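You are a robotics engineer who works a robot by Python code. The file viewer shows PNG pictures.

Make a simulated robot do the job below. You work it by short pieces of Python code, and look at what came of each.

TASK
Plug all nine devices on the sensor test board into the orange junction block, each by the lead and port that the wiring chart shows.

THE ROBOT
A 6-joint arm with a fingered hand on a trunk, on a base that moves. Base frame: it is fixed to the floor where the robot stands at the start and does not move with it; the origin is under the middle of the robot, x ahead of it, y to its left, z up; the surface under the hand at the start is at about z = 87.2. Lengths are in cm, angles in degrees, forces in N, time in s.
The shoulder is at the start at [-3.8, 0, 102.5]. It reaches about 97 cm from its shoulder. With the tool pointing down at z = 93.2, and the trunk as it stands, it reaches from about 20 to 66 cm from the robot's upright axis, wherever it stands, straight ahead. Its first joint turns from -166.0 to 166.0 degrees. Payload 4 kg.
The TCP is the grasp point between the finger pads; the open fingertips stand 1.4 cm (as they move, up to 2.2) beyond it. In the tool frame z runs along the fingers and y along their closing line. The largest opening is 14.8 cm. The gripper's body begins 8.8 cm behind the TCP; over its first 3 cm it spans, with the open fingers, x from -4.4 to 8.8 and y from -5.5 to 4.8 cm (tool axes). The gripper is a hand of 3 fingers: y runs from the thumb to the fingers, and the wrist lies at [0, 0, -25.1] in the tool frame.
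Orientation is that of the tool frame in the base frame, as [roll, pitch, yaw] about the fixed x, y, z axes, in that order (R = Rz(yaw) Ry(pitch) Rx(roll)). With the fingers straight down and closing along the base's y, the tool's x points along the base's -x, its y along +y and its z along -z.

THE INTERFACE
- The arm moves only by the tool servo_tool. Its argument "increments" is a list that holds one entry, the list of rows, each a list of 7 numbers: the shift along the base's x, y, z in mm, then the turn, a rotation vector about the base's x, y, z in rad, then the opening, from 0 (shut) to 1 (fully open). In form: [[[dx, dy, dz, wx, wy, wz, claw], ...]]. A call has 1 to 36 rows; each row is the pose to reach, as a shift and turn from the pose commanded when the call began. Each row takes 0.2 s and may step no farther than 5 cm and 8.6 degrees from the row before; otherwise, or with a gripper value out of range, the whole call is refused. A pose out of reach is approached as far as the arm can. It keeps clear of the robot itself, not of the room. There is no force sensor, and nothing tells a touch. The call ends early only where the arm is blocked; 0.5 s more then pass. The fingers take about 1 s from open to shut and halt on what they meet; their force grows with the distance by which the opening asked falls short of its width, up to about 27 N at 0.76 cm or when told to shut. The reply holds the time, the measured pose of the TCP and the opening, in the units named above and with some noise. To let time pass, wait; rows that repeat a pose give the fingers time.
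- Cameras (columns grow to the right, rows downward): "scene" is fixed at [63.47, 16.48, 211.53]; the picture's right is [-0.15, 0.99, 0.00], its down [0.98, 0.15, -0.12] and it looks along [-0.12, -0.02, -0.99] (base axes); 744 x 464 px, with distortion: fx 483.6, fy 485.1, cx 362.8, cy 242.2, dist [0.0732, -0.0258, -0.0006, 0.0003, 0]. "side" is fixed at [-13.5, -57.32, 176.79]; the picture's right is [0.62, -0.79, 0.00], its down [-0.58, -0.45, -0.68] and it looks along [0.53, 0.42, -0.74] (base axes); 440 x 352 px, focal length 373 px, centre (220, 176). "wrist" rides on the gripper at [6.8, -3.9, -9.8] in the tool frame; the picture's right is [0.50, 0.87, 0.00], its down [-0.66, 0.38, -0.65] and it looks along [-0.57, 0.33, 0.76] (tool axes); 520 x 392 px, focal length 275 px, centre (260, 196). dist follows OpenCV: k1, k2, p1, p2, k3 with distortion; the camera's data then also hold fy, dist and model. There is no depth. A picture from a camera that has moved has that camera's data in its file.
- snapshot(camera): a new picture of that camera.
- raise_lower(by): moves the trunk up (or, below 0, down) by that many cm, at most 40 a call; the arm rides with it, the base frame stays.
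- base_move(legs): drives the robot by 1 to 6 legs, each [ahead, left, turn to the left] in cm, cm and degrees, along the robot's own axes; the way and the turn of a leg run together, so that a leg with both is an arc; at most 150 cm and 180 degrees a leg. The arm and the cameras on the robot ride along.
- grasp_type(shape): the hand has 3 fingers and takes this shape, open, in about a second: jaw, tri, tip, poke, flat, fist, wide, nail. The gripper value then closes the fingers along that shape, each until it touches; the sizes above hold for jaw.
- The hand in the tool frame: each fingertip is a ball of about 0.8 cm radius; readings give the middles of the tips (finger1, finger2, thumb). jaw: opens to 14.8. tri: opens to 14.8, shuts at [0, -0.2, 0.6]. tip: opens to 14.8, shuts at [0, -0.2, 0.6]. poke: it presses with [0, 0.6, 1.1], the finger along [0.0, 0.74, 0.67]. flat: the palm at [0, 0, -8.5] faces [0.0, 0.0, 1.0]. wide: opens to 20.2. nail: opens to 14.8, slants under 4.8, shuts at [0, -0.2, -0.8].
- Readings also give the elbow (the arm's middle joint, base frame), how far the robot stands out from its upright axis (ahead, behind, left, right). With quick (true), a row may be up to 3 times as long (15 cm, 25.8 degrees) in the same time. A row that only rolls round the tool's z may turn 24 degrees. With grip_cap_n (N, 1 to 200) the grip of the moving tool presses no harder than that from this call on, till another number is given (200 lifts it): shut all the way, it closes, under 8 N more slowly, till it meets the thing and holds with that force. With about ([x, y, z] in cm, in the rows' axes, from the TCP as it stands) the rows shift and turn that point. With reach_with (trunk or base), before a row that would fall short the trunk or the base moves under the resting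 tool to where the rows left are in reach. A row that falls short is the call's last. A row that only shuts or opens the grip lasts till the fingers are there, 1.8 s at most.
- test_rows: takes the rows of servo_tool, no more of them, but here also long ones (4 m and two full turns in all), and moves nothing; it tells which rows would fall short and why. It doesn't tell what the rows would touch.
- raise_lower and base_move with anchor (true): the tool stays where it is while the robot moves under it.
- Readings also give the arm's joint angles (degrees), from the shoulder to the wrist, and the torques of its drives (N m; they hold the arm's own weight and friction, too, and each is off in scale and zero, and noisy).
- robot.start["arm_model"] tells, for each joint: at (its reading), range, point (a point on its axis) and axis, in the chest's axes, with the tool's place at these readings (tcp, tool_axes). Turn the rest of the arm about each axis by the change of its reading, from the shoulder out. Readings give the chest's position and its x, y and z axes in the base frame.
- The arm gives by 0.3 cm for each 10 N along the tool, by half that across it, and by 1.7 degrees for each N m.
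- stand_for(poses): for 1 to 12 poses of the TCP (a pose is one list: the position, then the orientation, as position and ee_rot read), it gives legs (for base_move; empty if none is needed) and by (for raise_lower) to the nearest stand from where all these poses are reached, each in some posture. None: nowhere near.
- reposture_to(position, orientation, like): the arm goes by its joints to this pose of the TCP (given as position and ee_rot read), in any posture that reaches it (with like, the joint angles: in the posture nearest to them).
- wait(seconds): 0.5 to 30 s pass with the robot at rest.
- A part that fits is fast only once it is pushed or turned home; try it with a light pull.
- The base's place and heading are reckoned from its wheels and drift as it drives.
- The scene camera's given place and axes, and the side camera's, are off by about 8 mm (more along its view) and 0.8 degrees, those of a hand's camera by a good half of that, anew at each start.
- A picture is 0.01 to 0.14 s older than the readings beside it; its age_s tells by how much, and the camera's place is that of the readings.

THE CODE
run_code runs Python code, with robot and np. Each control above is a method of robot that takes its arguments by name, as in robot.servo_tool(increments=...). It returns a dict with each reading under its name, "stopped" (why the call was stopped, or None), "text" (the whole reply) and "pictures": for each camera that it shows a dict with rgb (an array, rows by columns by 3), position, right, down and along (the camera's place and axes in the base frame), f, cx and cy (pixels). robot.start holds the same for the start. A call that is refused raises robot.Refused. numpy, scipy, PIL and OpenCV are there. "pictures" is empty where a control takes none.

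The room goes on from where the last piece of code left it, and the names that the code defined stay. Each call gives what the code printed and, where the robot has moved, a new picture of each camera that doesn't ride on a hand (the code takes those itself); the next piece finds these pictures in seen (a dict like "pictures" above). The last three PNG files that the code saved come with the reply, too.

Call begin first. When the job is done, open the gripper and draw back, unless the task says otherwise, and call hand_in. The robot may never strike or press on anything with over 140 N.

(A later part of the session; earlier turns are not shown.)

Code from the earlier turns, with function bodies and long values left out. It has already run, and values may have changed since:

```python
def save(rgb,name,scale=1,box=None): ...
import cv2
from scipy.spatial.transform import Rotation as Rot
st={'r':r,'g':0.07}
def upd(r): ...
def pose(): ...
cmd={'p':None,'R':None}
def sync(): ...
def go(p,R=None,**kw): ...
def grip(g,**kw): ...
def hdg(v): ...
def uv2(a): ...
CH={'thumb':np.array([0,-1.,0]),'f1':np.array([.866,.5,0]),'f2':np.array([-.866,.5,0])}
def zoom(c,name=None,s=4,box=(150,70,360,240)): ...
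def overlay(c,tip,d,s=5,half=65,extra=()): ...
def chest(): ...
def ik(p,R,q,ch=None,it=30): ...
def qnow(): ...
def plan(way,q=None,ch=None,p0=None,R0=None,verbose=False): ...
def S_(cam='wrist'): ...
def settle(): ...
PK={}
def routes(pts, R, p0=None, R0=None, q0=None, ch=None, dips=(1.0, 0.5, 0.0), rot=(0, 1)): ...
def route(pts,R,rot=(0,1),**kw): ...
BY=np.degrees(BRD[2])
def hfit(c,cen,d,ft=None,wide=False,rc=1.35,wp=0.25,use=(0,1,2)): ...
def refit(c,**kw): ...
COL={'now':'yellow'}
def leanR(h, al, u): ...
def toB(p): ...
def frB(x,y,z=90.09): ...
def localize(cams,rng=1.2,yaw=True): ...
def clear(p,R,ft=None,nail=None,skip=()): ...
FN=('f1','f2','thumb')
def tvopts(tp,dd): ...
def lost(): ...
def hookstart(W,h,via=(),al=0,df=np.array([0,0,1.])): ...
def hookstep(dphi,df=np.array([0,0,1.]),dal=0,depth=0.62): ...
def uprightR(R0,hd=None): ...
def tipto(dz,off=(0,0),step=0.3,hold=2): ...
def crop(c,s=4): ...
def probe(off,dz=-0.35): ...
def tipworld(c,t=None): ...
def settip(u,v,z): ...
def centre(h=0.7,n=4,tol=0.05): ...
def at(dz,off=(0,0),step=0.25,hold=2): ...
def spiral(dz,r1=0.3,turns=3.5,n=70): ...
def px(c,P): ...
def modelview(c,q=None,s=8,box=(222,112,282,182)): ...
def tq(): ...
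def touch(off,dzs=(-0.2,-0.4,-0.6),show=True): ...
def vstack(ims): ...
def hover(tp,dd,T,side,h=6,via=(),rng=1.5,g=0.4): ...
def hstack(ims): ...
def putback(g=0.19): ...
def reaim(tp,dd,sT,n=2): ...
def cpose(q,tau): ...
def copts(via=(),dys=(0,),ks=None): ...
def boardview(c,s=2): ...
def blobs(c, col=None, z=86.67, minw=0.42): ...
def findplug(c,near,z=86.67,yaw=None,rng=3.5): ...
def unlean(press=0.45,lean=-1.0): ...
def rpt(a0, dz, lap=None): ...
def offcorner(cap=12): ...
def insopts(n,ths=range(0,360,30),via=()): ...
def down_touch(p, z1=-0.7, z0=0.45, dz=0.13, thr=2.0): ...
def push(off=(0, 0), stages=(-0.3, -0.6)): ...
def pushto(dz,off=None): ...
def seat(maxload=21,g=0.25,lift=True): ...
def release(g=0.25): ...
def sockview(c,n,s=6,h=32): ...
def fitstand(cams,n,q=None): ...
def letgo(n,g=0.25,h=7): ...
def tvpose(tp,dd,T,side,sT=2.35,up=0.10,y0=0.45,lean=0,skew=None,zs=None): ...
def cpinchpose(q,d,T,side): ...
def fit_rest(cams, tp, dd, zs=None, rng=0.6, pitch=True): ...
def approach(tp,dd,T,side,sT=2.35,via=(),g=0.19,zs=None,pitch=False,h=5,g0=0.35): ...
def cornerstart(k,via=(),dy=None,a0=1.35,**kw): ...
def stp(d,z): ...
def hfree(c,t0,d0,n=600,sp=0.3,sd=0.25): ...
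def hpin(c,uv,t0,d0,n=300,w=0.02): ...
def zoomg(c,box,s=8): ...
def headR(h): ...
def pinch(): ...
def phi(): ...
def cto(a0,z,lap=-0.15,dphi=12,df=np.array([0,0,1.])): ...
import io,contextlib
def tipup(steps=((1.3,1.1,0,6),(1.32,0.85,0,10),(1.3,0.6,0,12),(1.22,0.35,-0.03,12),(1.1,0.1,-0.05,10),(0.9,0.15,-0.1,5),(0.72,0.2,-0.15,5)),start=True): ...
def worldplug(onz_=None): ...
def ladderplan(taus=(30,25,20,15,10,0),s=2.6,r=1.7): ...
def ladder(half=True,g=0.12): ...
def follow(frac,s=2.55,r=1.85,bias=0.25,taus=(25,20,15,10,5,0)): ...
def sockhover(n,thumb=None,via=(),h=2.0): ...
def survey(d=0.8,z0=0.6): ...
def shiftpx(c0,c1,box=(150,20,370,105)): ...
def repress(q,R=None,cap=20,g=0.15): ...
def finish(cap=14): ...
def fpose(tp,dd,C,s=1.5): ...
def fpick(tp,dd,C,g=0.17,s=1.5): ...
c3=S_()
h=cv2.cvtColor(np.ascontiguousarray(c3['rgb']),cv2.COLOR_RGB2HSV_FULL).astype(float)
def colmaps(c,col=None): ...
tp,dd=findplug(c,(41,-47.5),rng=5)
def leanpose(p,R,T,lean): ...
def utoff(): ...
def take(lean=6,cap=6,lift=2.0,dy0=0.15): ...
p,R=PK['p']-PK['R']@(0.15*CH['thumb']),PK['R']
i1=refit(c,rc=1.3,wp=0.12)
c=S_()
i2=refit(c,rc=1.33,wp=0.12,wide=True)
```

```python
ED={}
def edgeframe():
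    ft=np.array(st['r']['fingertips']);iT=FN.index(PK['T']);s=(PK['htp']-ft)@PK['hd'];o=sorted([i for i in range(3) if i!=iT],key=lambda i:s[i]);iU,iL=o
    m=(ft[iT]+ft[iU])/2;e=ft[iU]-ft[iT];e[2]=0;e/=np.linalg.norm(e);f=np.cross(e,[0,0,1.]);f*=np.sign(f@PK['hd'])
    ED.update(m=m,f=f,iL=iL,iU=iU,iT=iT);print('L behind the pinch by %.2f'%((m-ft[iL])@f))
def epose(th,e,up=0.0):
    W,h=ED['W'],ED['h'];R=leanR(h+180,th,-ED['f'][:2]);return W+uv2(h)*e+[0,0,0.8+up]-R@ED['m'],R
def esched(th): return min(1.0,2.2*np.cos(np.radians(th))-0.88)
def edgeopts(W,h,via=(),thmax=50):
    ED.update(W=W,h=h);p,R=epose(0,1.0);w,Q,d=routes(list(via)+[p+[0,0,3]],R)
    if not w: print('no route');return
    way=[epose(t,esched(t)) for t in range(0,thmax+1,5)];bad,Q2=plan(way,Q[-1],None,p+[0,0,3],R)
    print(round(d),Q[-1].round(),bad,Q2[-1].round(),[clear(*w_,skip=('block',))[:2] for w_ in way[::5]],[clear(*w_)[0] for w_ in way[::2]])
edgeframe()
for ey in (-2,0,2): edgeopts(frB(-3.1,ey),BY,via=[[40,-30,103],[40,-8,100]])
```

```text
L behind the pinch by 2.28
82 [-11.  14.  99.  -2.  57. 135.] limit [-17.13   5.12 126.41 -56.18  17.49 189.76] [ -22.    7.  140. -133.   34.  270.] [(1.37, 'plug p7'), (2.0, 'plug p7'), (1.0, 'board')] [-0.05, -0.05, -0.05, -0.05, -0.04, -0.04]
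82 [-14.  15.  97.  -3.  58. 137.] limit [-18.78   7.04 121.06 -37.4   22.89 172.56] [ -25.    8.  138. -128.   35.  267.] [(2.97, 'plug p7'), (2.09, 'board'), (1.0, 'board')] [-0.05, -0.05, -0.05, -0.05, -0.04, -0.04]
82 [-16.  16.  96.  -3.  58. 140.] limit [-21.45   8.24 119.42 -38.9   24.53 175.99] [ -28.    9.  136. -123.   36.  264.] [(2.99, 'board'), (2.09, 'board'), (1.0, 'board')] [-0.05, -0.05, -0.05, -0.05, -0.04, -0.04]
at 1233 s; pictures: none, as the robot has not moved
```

```python
import inspect
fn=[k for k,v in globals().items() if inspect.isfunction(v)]
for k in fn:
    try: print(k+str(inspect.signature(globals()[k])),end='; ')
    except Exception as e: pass
S_()
```

```text
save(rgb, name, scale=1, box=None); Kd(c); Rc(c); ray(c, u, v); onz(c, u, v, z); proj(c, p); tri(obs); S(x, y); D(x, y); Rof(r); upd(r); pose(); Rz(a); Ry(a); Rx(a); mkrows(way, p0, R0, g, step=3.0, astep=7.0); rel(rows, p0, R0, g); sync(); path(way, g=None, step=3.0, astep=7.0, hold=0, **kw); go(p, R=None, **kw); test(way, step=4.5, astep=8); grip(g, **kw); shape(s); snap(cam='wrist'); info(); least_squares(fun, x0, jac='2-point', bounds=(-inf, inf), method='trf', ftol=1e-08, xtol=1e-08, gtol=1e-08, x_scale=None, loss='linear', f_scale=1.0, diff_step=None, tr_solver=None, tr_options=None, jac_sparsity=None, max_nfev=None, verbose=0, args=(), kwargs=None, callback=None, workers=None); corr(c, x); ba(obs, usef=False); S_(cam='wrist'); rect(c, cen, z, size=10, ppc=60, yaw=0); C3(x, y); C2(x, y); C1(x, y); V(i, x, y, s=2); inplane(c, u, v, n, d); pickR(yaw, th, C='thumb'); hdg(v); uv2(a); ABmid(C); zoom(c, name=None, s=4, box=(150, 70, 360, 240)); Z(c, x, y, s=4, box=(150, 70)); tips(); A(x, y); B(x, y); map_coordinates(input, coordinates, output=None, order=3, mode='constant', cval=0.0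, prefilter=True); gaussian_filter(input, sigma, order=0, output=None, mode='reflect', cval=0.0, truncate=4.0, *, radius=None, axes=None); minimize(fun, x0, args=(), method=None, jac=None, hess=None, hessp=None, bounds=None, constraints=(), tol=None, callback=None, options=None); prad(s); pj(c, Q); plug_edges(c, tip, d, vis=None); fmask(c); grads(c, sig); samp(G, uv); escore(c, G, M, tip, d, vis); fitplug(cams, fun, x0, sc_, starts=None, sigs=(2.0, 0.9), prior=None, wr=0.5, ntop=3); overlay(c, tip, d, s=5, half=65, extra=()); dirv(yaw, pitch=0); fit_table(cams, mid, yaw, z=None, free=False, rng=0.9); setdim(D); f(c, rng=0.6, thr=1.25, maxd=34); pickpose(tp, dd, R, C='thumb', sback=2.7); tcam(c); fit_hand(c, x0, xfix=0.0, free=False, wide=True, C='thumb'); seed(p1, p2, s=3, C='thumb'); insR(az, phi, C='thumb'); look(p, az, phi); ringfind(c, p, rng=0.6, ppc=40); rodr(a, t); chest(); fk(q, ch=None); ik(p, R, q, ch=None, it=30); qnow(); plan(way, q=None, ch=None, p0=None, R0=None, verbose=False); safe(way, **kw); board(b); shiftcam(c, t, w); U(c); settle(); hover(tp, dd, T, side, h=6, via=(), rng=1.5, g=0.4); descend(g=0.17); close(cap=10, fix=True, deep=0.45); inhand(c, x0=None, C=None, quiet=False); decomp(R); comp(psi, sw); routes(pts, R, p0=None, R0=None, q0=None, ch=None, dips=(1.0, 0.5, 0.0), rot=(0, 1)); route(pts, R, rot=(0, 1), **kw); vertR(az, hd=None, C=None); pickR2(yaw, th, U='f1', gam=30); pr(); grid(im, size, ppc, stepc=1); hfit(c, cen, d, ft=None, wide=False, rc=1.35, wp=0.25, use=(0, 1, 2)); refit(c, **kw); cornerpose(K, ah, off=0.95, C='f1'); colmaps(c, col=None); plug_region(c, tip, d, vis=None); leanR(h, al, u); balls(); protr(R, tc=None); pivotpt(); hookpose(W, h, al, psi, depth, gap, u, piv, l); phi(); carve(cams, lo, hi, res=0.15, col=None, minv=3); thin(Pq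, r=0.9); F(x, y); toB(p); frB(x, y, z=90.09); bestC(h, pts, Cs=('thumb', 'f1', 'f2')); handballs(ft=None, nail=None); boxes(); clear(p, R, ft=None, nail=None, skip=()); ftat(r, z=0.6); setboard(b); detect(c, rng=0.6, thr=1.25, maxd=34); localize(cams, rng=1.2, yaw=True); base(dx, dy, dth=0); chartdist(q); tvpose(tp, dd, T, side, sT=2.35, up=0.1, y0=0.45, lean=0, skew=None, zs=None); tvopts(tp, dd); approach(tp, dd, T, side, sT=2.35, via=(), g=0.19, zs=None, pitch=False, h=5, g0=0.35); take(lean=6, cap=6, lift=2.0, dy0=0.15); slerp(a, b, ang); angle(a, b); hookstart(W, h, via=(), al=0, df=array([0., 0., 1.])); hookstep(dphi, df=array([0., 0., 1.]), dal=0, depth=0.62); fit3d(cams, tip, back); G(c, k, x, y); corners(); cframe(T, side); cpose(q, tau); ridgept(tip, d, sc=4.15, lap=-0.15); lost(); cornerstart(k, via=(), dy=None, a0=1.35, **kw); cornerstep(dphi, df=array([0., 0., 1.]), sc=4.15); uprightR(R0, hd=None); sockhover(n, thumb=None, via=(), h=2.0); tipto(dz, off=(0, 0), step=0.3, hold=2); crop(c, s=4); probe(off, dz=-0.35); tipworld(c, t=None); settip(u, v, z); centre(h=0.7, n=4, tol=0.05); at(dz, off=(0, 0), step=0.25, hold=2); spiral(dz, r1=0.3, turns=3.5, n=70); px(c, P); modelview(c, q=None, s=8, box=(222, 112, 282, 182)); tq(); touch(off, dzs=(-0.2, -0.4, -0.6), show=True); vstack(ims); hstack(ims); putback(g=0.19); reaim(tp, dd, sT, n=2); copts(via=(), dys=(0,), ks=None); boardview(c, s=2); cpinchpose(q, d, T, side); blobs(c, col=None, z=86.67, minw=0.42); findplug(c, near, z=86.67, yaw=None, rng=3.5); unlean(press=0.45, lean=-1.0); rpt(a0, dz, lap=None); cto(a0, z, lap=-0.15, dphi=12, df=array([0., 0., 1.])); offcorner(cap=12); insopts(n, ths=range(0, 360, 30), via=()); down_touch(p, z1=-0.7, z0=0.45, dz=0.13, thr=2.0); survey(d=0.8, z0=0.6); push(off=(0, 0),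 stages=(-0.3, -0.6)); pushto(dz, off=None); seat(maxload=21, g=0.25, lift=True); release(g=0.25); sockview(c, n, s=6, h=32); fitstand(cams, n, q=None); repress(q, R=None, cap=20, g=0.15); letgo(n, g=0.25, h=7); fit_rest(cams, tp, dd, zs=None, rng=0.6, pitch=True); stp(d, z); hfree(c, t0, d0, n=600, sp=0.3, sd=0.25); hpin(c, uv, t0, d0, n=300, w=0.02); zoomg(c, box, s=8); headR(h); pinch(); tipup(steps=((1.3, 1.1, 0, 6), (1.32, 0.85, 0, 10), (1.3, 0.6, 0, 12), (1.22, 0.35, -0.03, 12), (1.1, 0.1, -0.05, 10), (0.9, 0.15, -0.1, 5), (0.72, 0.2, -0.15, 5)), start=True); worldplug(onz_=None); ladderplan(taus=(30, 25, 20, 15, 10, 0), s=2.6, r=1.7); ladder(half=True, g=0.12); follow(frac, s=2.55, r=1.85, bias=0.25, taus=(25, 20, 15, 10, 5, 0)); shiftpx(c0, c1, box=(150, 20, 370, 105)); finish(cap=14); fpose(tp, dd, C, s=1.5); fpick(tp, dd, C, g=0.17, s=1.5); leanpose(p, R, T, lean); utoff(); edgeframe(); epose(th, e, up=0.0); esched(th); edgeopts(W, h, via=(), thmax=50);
at 1233 s; pictures: none, as the robot has not moved
```

```python
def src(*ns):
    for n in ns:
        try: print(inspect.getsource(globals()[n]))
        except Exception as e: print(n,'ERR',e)
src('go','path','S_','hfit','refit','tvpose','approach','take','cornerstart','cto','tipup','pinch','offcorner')
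cs=S_('scene'); save(cs['rgb'],'a.png',2)
c=S_(); save(c['rgb'],'b.png',2)
```

```text
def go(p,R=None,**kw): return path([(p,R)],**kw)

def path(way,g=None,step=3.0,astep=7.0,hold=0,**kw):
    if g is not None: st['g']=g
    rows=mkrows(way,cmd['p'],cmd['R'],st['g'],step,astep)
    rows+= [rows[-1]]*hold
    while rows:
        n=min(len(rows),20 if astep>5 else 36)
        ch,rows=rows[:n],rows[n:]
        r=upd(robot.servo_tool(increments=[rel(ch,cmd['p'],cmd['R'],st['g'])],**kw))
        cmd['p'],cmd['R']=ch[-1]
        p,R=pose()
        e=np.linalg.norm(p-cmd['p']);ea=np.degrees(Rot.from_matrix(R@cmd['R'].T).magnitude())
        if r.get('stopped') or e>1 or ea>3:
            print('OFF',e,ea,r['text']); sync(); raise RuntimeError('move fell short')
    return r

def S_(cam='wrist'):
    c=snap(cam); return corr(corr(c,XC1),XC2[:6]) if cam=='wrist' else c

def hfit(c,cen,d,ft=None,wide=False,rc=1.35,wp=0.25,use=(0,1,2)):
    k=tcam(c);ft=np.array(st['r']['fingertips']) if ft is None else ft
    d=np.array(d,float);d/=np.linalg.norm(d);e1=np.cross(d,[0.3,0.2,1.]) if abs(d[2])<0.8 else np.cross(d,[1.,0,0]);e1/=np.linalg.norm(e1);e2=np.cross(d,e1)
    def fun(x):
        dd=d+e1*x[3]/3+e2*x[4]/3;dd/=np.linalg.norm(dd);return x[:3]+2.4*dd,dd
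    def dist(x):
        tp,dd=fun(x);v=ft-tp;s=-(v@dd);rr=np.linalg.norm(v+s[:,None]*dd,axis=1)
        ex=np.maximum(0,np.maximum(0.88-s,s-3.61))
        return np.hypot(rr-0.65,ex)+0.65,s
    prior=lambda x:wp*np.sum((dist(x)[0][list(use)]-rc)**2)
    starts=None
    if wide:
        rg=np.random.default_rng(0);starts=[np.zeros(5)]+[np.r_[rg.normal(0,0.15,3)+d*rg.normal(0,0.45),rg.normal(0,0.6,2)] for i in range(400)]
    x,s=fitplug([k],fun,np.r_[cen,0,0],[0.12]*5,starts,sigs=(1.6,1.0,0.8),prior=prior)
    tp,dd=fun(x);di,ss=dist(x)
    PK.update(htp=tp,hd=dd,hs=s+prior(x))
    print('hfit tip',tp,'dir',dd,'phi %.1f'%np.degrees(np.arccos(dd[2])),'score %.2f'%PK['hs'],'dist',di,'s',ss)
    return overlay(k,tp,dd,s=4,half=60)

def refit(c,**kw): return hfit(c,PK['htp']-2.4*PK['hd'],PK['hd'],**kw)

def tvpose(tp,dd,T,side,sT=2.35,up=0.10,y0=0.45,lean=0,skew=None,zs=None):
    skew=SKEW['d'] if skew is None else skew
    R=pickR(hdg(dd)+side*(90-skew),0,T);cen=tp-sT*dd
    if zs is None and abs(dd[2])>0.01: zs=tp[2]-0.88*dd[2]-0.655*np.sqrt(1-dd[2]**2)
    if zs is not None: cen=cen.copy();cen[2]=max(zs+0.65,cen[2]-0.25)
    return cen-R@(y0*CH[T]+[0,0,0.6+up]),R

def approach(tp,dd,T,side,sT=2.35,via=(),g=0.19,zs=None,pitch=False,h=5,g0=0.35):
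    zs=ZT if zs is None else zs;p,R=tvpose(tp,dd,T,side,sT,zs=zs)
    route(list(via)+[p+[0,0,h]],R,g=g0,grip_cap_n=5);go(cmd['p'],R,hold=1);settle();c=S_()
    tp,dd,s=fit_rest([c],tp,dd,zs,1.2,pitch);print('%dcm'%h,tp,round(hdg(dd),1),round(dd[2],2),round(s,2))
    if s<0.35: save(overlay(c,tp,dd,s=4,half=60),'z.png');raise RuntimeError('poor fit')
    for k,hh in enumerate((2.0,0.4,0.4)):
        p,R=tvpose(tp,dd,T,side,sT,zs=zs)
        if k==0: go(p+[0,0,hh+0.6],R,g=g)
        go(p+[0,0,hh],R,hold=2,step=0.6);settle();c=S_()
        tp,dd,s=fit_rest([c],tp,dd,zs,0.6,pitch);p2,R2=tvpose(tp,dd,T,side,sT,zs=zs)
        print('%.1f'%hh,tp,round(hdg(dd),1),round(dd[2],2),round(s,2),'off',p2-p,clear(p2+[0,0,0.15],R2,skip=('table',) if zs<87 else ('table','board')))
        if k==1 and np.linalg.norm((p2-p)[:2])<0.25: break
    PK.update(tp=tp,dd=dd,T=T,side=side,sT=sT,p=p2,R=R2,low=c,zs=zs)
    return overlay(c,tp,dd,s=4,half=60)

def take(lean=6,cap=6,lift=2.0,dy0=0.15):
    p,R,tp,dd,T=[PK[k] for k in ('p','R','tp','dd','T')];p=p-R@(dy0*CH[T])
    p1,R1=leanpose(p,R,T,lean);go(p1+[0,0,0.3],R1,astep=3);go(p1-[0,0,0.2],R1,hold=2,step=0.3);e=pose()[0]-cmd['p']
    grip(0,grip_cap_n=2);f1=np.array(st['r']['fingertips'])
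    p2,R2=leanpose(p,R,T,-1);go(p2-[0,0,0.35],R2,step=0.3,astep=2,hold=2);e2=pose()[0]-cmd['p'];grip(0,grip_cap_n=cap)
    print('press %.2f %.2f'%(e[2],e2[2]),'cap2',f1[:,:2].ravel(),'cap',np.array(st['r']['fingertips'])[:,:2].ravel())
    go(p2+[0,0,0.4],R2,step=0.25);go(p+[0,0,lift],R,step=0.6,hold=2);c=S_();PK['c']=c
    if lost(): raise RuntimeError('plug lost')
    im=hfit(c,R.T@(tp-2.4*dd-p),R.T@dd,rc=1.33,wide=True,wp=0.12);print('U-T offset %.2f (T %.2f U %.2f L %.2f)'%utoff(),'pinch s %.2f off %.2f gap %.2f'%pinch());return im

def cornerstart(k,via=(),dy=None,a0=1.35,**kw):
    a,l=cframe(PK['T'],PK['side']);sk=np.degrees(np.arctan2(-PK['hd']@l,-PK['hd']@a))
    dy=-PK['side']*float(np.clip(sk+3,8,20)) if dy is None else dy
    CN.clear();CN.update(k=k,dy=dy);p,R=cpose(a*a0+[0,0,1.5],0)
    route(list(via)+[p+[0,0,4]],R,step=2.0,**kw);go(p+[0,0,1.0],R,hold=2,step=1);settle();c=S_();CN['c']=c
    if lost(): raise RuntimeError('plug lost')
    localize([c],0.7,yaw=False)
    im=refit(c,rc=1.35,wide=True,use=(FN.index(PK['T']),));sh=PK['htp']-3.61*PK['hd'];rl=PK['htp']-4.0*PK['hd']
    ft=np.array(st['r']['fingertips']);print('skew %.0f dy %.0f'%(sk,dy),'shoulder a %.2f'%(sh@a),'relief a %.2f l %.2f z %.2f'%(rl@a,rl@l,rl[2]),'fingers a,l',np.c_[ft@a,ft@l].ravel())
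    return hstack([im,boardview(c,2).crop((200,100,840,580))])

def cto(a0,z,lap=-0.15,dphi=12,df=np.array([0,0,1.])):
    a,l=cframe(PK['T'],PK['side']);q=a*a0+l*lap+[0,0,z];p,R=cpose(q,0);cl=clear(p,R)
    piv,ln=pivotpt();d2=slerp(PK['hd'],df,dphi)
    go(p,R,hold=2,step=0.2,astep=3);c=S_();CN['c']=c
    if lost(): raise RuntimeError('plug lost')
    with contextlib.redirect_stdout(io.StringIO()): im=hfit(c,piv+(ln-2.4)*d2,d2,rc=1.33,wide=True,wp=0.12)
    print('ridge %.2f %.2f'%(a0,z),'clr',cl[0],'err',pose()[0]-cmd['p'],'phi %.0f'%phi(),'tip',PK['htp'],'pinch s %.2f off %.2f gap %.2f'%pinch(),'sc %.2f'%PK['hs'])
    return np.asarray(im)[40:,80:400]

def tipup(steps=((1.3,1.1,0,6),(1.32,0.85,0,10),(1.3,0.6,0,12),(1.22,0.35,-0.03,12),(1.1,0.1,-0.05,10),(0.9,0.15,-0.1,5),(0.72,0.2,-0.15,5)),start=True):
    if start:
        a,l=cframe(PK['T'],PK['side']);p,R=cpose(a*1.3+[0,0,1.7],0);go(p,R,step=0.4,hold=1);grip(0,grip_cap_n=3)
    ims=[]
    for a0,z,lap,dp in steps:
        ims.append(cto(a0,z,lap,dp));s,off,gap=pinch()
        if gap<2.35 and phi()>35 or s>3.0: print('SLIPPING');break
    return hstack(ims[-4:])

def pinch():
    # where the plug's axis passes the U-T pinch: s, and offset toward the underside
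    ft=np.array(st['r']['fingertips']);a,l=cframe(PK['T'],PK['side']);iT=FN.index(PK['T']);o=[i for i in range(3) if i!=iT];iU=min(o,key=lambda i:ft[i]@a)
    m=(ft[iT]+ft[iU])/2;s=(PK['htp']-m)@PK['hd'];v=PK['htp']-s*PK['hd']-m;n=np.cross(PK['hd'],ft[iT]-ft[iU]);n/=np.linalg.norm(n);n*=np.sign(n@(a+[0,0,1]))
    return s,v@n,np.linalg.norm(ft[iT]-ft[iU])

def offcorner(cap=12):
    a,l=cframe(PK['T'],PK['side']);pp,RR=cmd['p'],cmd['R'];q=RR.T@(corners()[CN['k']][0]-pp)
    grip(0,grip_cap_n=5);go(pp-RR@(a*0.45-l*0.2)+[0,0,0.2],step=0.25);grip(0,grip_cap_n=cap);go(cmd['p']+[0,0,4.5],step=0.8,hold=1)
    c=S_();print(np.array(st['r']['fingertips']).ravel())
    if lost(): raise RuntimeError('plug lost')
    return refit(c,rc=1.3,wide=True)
at 1233 s; pictures: a.png, b.png
```

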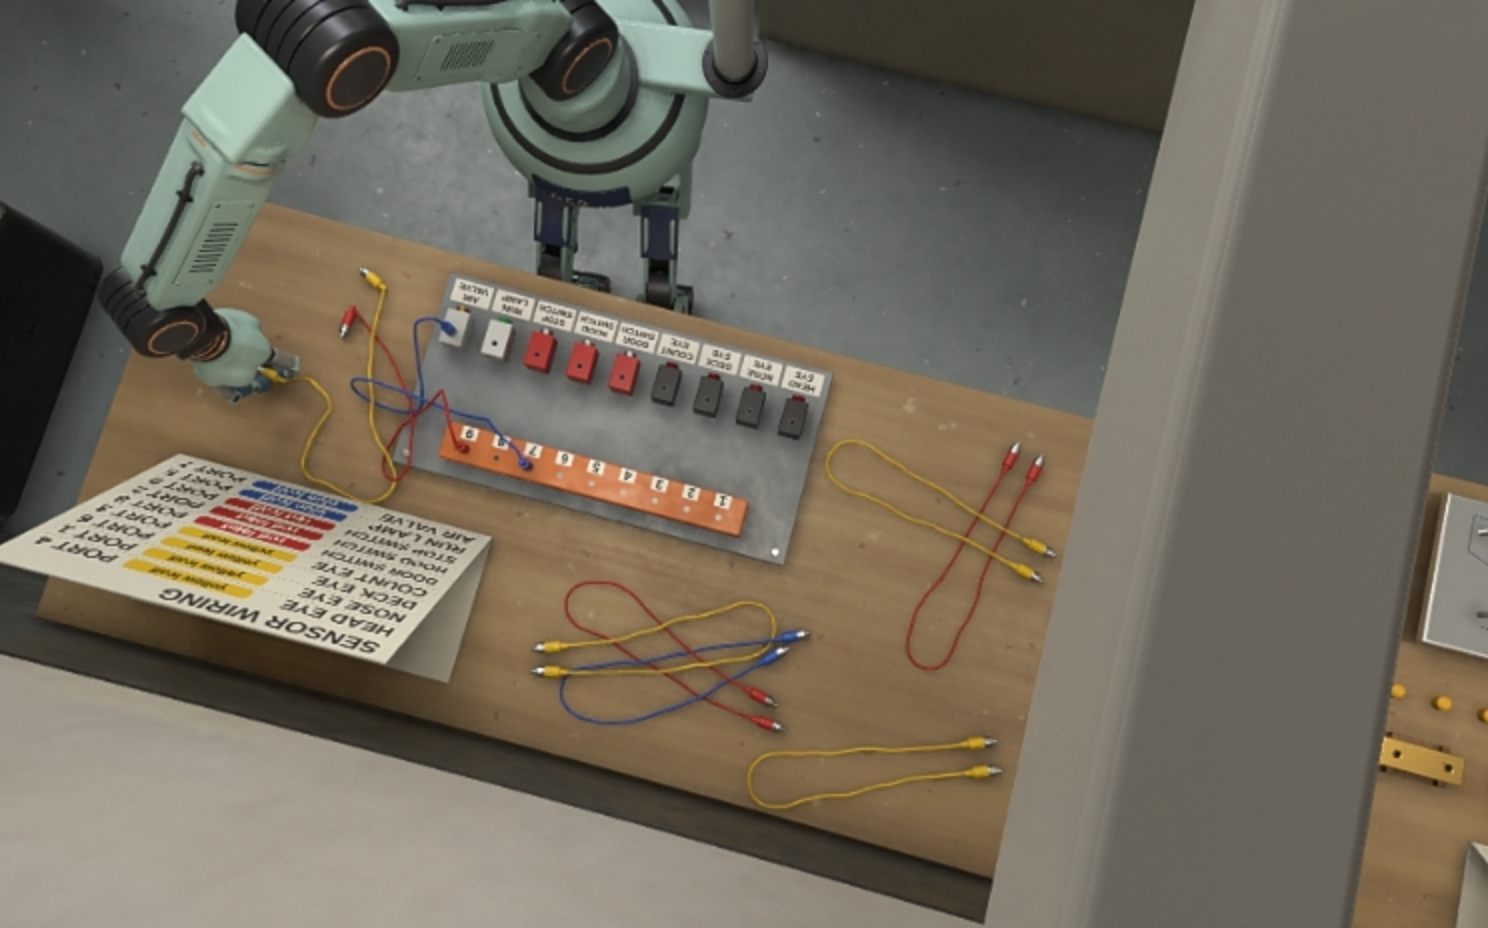

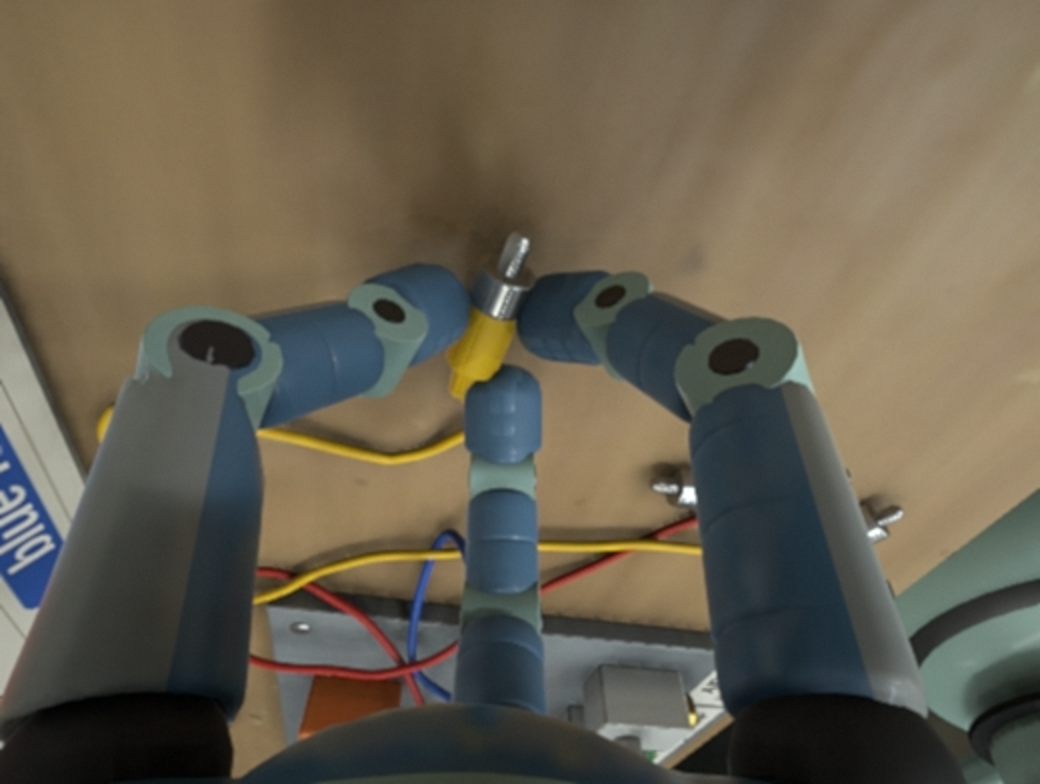

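```python
COL['now']='yellow'
c=S_();im=refit(c,rc=1.33,wide=True,wp=0.12);edgeframe()
W=frB(-3.1,-2.1);ED.update(W=W,h=BY);print(W,BY)
cp,cR=chest()
for dx,dy in ((0,0),(-8,0),(-14,0),(-18,0),(0,15),(-8,15),(-14,15),(0,30),(-8,30)):
    ch=(cp+[dx,dy,0],cR);p,R=epose(0,1.0)
    q,e=ik(p,R,[-10,20,90,0,50,110],ch,it=100)
    way=[epose(t,esched(t)) for t in range(0,61,5)];bad,Q=plan(way,q,ch,p,R)
    print(dx,dy,q.round(),round(e,2),bad and bad[:6],Q[-1].round(),Q[:,4].min().round(),Q[:,5].max().round())
print([clear(*w_,skip=('block',))[:2] for w_ in way[::2]],[clear(*w_)[0] for w_ in way[::2]])
save(im,'a.png')
```

```text
hfit tip [ 2.58 -1.04  0.94] dir [ 0.98 -0.18  0.01] phi 89.4 score 0.69 dist [1.46 1.45 1.27] s [1.77 4.19 2.46]
L behind the pinch by 2.28
[47.28 -4.76 90.09] -7.386744434084762
0 0 [-11.  16. 101.  -3.  53. 135.] 0.0 limit  [ -24.   12.  145. -142.   51.  282.] 17.0 282.0
-8 0 [ -9.  27.  82.  -2.  61. 133.] 0.0 limit  [ -19.   17.  132. -144.   44.  278.] 16.0 278.0
-14 0 [ -9.  36.  64.  -2.  69. 131.] 0.0 limit  [ -16.   22.  121. -143.   38.  274.] 15.0 274.0
-18 0 [ -8.  45.  47.  -2.  77. 131.] 0.0 limit  [ -15.   25.  113. -142.   34.  271.] 16.0 271.0
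0 15 [  8.  15. 101.   2.  53. 114.] 0.0 jump [ [  7.  10. 148.  -1. -49. 117.] -49.0 170.0
-8 15 [  7.  26.  82.   1.  61. 115.] 0.0 None [  6.  15. 134.   1. -41. 116.] -41.0 120.0
-14 15 [  6.  36.  64.   1.  69. 116.] 0.0 None [  5.  20. 123.   3. -34. 115.] -34.0 133.0
0 30 [25. 22. 92.  5. 57. 95.] 0.0 jump [ [ 35.  15. 139. 143.  49. -47.] 18.0 95.0
-8 30 [22. 32. 72.  4. 65. 99.] 0.0 jump [ [ 28.  20. 126. 147.  41. -45.] 16.0 99.0
[(1.29, 'plug p7'), (1.46, 'plug p7'), (1.75, 'plug p7'), (1.91, 'board'), (1.59, 'board'), (1.0, 'board'), (0.22, 'board')] [-0.05, -0.05, -0.05, -0.05, -0.04, -0.04, -0.03]
at 1233 s; pictures: a.png
```

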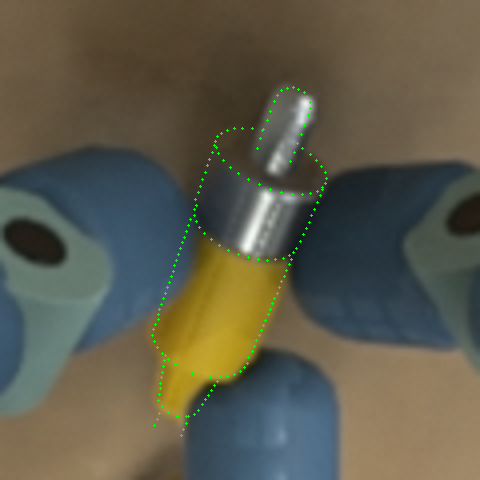

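```python
R0=cmd['R']
go([41.5,-45,97],R0,step=1.5)
route([[41,-38,102],[40,-30,104]],headR(20),step=1.5)
c1=S_()
route([[38,-20,103],[37,-12,101]],headR(70),step=1.5)
c2=S_();print(lost(),qnow())
save(hstack([c1['rgb'],c2['rgb']]),'a.png',1) if False else save(np.hstack([c1['rgb'],c2['rgb']]),'a.png',1.5)
```

```text
False [ -3.4  -6.6 114.7  -0.4  61.   33.6]
at 1244 s; pictures: scene, side, a.png
```

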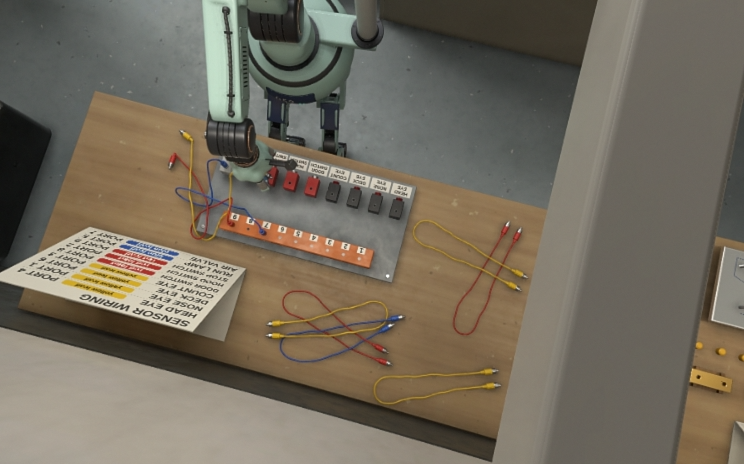

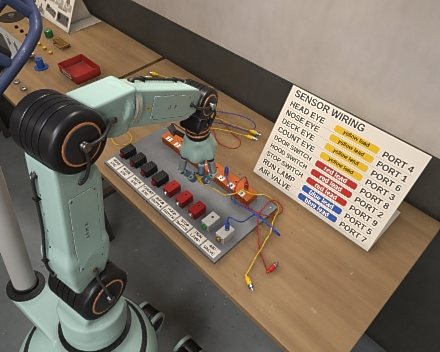

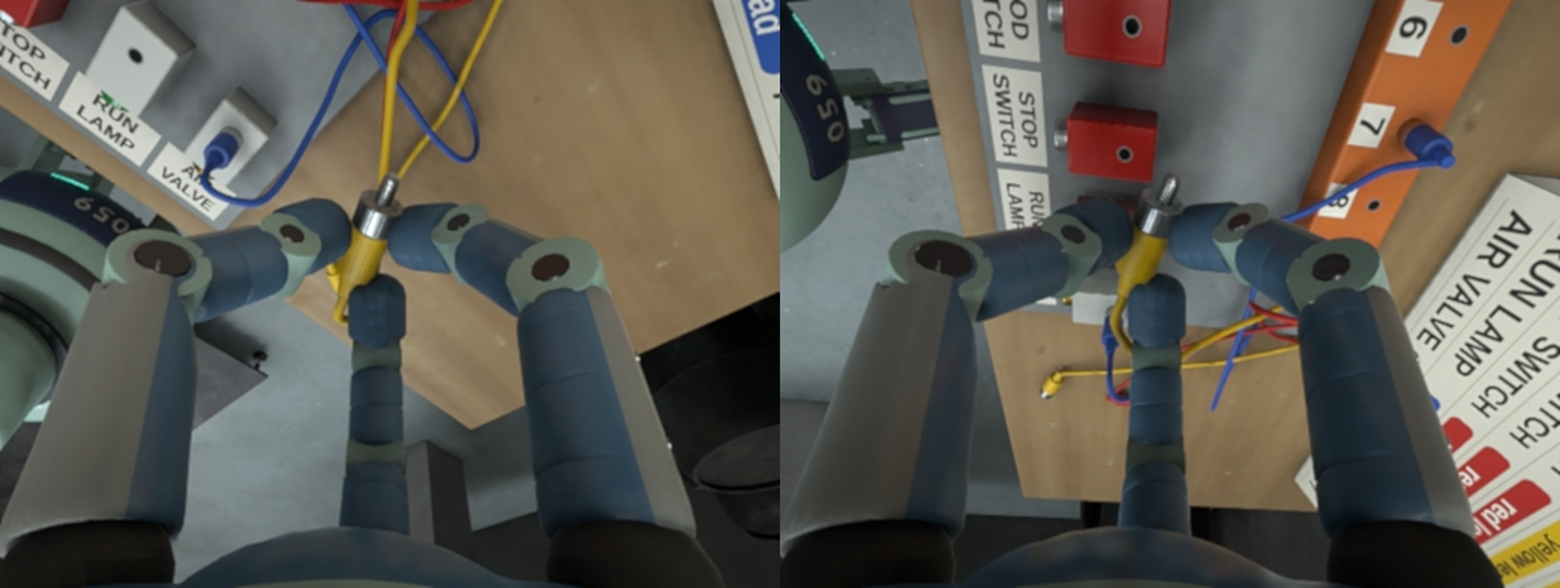

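```python
def basea(dx,dy,dth=0):
    r=upd(robot.base_move(legs=[[dx,dy,dth]],anchor=True));sync();print(r['robot x, y, heading'],r['position'],r['stopped'])
basea(0,32)
settle();c=S_();localize([c],1.5,yaw=True)
W=frB(-3.1,-2.1);ED.update(W=W,h=BY)
p,R=epose(0,1.0)
route([[39,-6,98],p+[0,0,3.5]],R,step=1.5);settle();c=S_();localize([c],1.0,yaw=False)
im=refit(c,rc=1.33,wide=True,wp=0.12);edgeframe();ED.update(W=frB(-3.1,-2.1),h=BY)
edgeopts(ED['W'],BY,thmax=60)
save(hstack([im,boardview(c,2)]),'a.png')
```

```text
[2.67, 18.59, -1.1] [37.08, -11.54, 101.02] None
board shift [0.22 0.18] yaw -0.26 n 4 res med 0.05 max 0.06
board shift [-0.07 -0.  ] yaw 0.00 n 7 res med 0.04 max 0.08
hfit tip [ 2.65 -0.94  1.1 ] dir [ 0.99 -0.17  0.02] phi 89.1 score 0.69 dist [1.41 1.36 1.23] s [1.72 4.16 2.49]
L behind the pinch by 2.22
-2 [27. 21. 89.  6. 61. 95.] None [ 38.  17. 137. 140.  49. -43.] [(1.3, 'plug p7'), (1.98, 'plug p7'), (1.04, 'board')] [-0.0, -0.0, -0.0, -0.0, -0.0, -0.0, -0.0]
at 1256 s; pictures: scene, side, a.png
```

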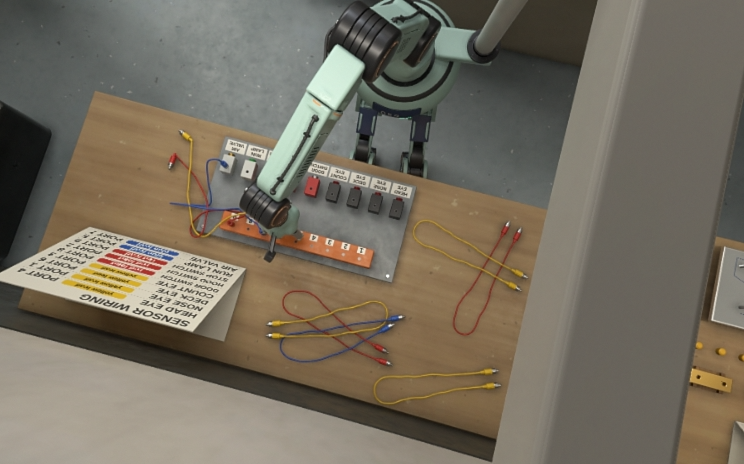

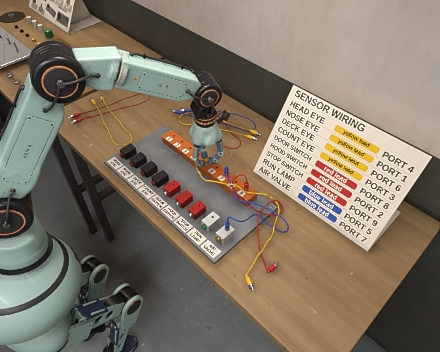

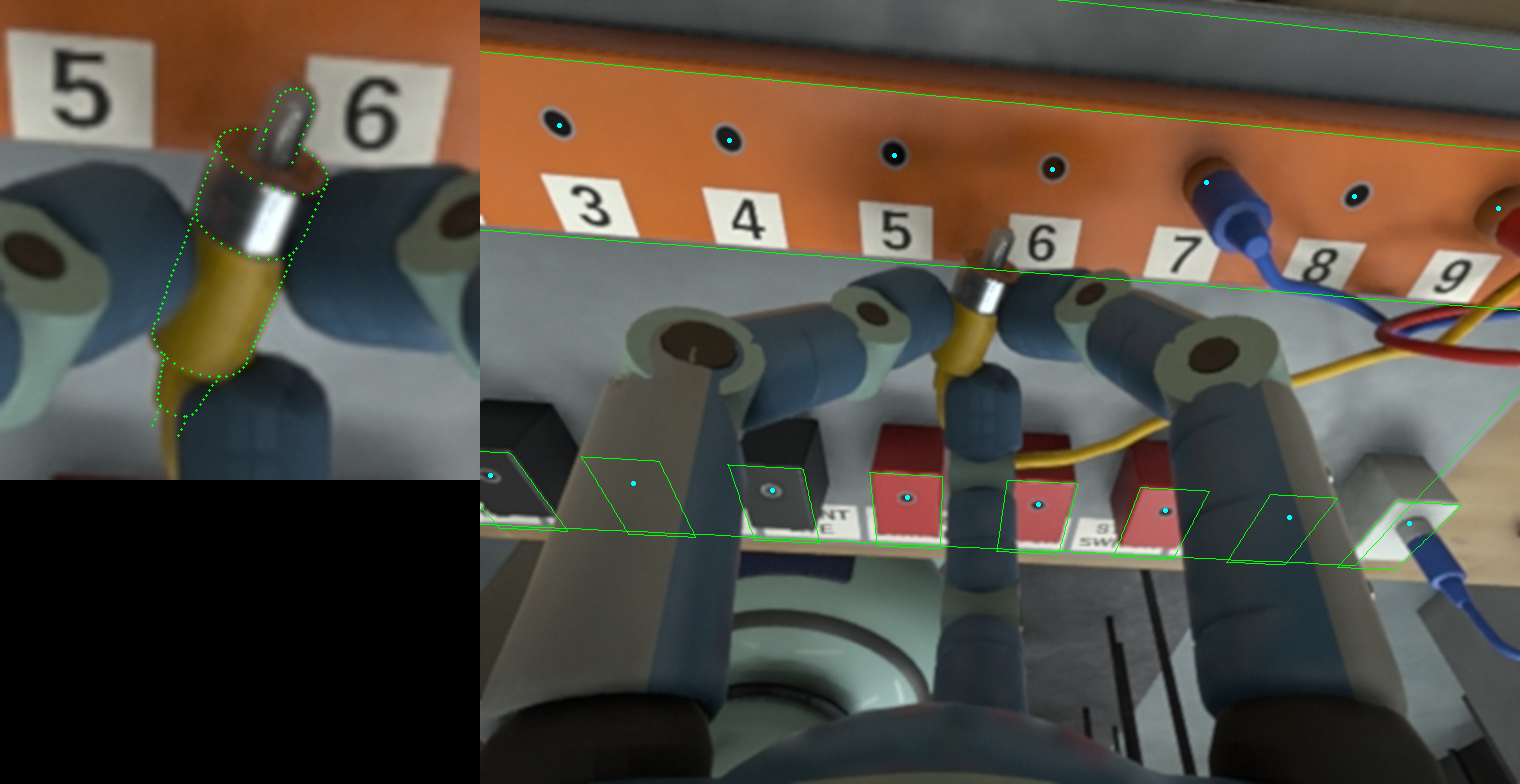

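```python
def estep(th,e=None,up=0.03,quiet=False):
    e=esched(th) if e is None else e;tw,dw=worldplug();p0=cmd['p']+cmd['R']@ED['m']
    p,R=epose(th,e,up);go(p,R,hold=2,step=0.2,astep=2.5);c=S_();ED['c']=c
    if lost(): raise RuntimeError('plug lost')
    dv=(p+R@ED['m'])-p0
    with contextlib.redirect_stdout(io.StringIO()): im=hfit(c,R.T@(tw+dv-2.4*dw-p),R.T@dw,rc=1.33,wide=True,wp=0.12)
    t2,d2=worldplug();pp,RR=pose()
    print('th',th,'e %.2f'%e,'err',pp+RR@ED['m']-(p+R@ED['m']),'phi %.0f'%phi(),'slope %.0f'%np.degrees(np.arcsin(d2[2])),'tipz %.2f'%(t2[2]-90.09),'pinch s %.2f off %.2f gap %.2f'%pinch(),'sc %.2f'%PK['hs'],'rad',np.linalg.norm(np.array(st['r']['fingertips'])[:,:2],axis=1),'tq',np.round(tq(),1))
    return np.asarray(im)[40:,80:400]
p,R=epose(0,1.0,0.8);go(p,R,step=0.6,hold=1)
ims=[estep(0,up=0.35),estep(0)];grip(0,grip_cap_n=3)
for th in (10,20): ims.append(estep(th))
save(hstack(ims),'a.png')
```

```text
th 0 e 1.00 err [-0.09 -0.11  0.09] phi 91 slope 1 tipz 0.88 pinch s 2.19 off 0.40 gap 2.50 sc 0.72 rad [1.33 1.46 1.6 ] tq [-23.9  -3.1]
th 0 e 1.00 err [-0.16 -0.16  0.34] phi 91 slope 1 tipz 0.88 pinch s 2.23 off 0.36 gap 2.39 sc 0.72 rad [1.21 1.46 1.6 ] tq [-19.7  -2.1]
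th 10 e 1.00 err [-0.02 -0.11  0.32] phi 81 slope 1 tipz 0.87 pinch s 2.23 off 0.33 gap 2.60 sc 0.70 rad [1.28 1.47 1.71] tq [-18.2  -1.5]
th 20 e 1.00 err [-0.09 -0.09  0.27] phi 74 slope 3 tipz 0.78 pinch s 2.31 off 0.44 gap 2.57 sc 0.73 rad [1.23 1.47 1.71] tq [-16.2  -1.4]
at 1264 s; pictures: scene, side, a.png
```

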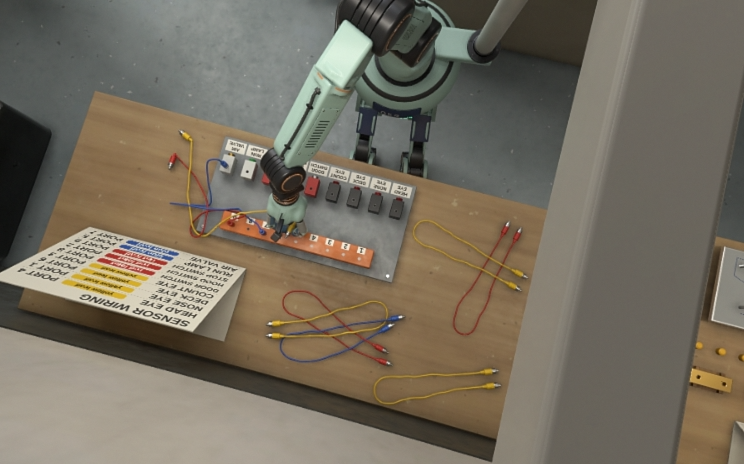

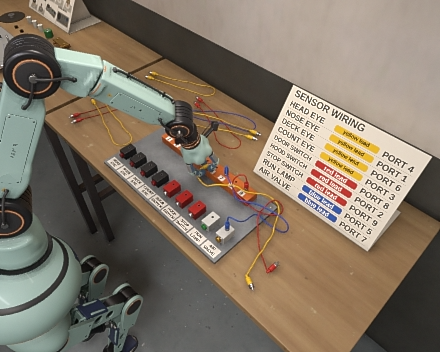

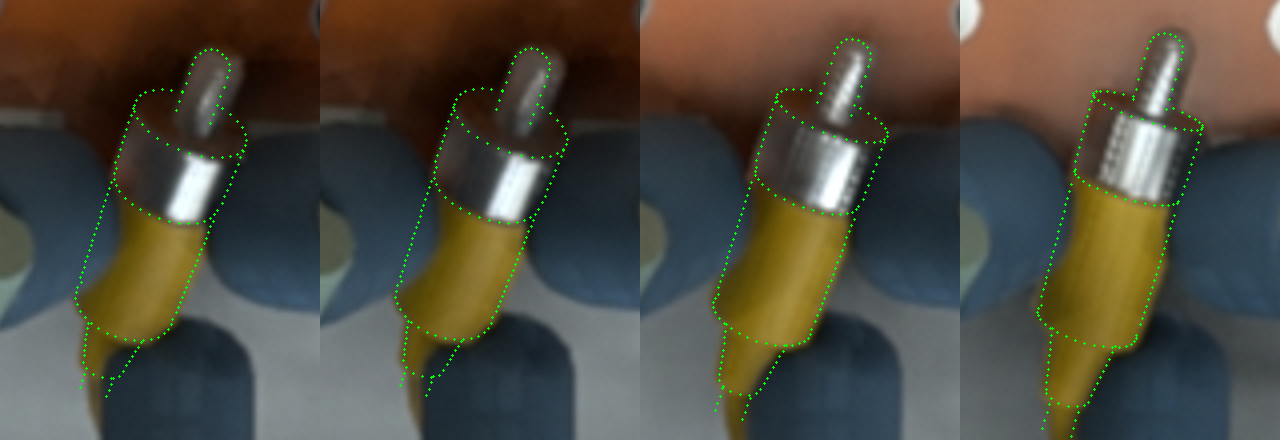

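```python
grip(0,grip_cap_n=1)
ims=[estep(20,up=-0.1)]
ims.append(estep(25,up=-0.1))
ims.append(estep(30,up=-0.05))
save(hstack(ims),'a.png')
```

```text
th 20 e 1.00 err [-0.08 -0.07  0.4 ] phi 72 slope 2 tipz 0.76 pinch s 2.33 off 0.43 gap 2.58 sc 0.73 rad [1.27 1.47 1.68] tq [-13.6  -0.2]
th 25 e 1.00 err [-0.09 -0.08  0.44] phi 68 slope 1 tipz 0.73 pinch s 2.35 off 0.47 gap 2.58 sc 0.75 rad [1.27 1.52 1.68] tq [-13.4  -0.4]
th 30 e 1.00 err [-0.3  -0.16  0.34] phi 65 slope 4 tipz 0.87 pinch s 2.37 off 0.37 gap 2.69 sc 0.76 rad [1.18 1.52 1.88] tq [-13.7  -0.9]
at 1267 s; pictures: scene, side, a.png
```

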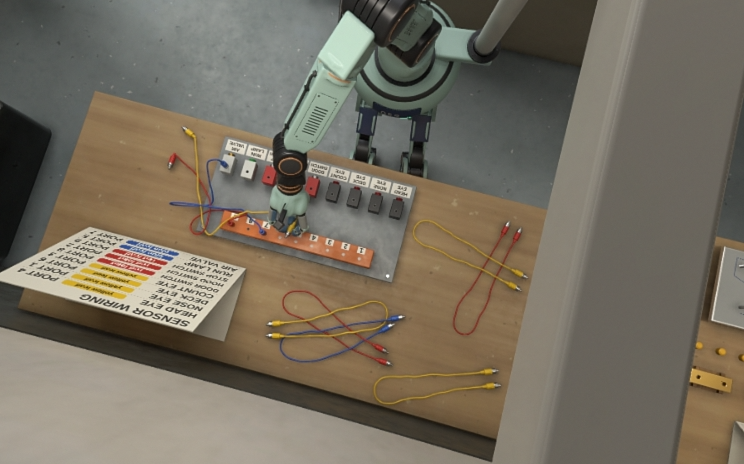

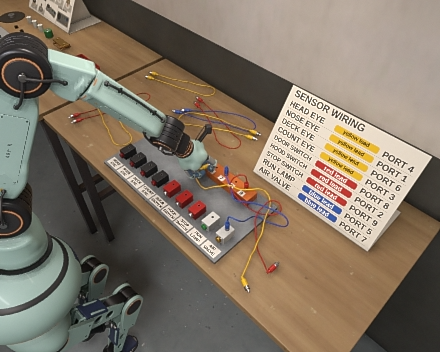

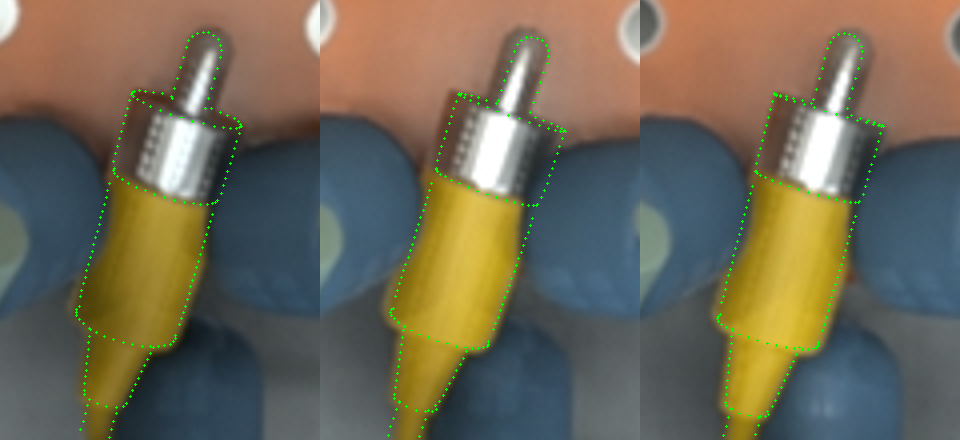

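```python
grip(0,grip_cap_n=2)
ims=[]
for th in (35,40,45,50): ims.append(estep(th,up=0.15))
save(hstack(ims),'a.png');print(qnow())
```

```text
th 35 e 0.92 err [-0.22 -0.11  0.17] phi 64 slope 8 tipz 1.04 pinch s 2.35 off 0.37 gap 2.86 sc 0.79 rad [1.38 1.51 1.88] tq [-15.   -1.3]
th 40 e 0.81 err [-0.07 -0.08  0.29] phi 64 slope 13 tipz 1.44 pinch s 2.38 off 0.32 gap 2.86 sc 0.82 rad [1.38 1.51 1.88] tq [-14.6  -1.2]
th 45 e 0.68 err [-0.11  0.03  0.14] phi 64 slope 18 tipz 1.61 pinch s 2.41 off 0.24 gap 2.89 sc 0.84 rad [1.42 1.51 1.88] tq [-13.5  -0.9]
th 50 e 0.53 err [-0.06 -0.13  0.17] phi 65 slope 24 tipz 1.94 pinch s 2.42 off 0.19 gap 2.89 sc 0.87 rad [1.42 1.38 1.88] tq [-14.5  -0.1]
[ 36.5  12.1 132.2 126.1  33.2 -28.1]
at 1272 s; pictures: scene, side, a.png
```

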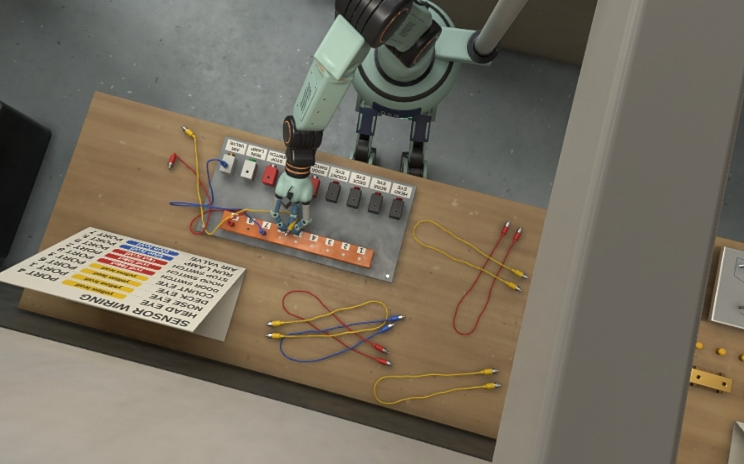

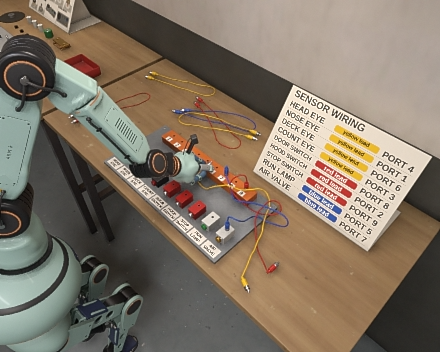

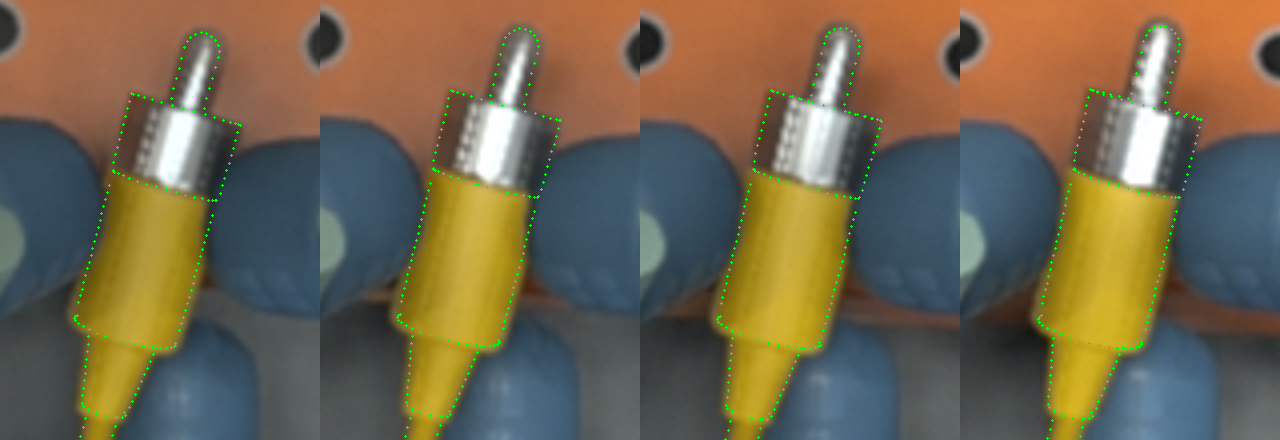

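```python
p,R=epose(50,0.62,0.3);go(p,R,hold=1,step=0.15)
grip(0.125);c=S_();print(st['r']['fingertips'])
tw,dw=worldplug();dw[2]=0;dw/=np.linalg.norm(dw);pp,RR=pose();m=pp+RR@ED['m'];t0=m+dw*2.4;t0[2]=90.09+0.65
tp,dd,s=fit_rest([c],t0,dw,90.09,0.8,True);print(tp,hdg(dd),dd[2],s,'toB',toB(tp))
save(hstack([overlay(c,tp,dd,s=4,half=60),boardview(c,2)]),'a.png')
```

```text
[[1.5, 0.78, 0.57], [-1.51, 0.92, 0.62], [0.01, -1.68, 0.67]]
[49.37 -5.05 90.74] -16.702356568287904 -6.884597787516627e-05 0.5421224066033039 toB [-1.1  -2.32 90.74]
at 1274 s; pictures: scene, side, a.png
```

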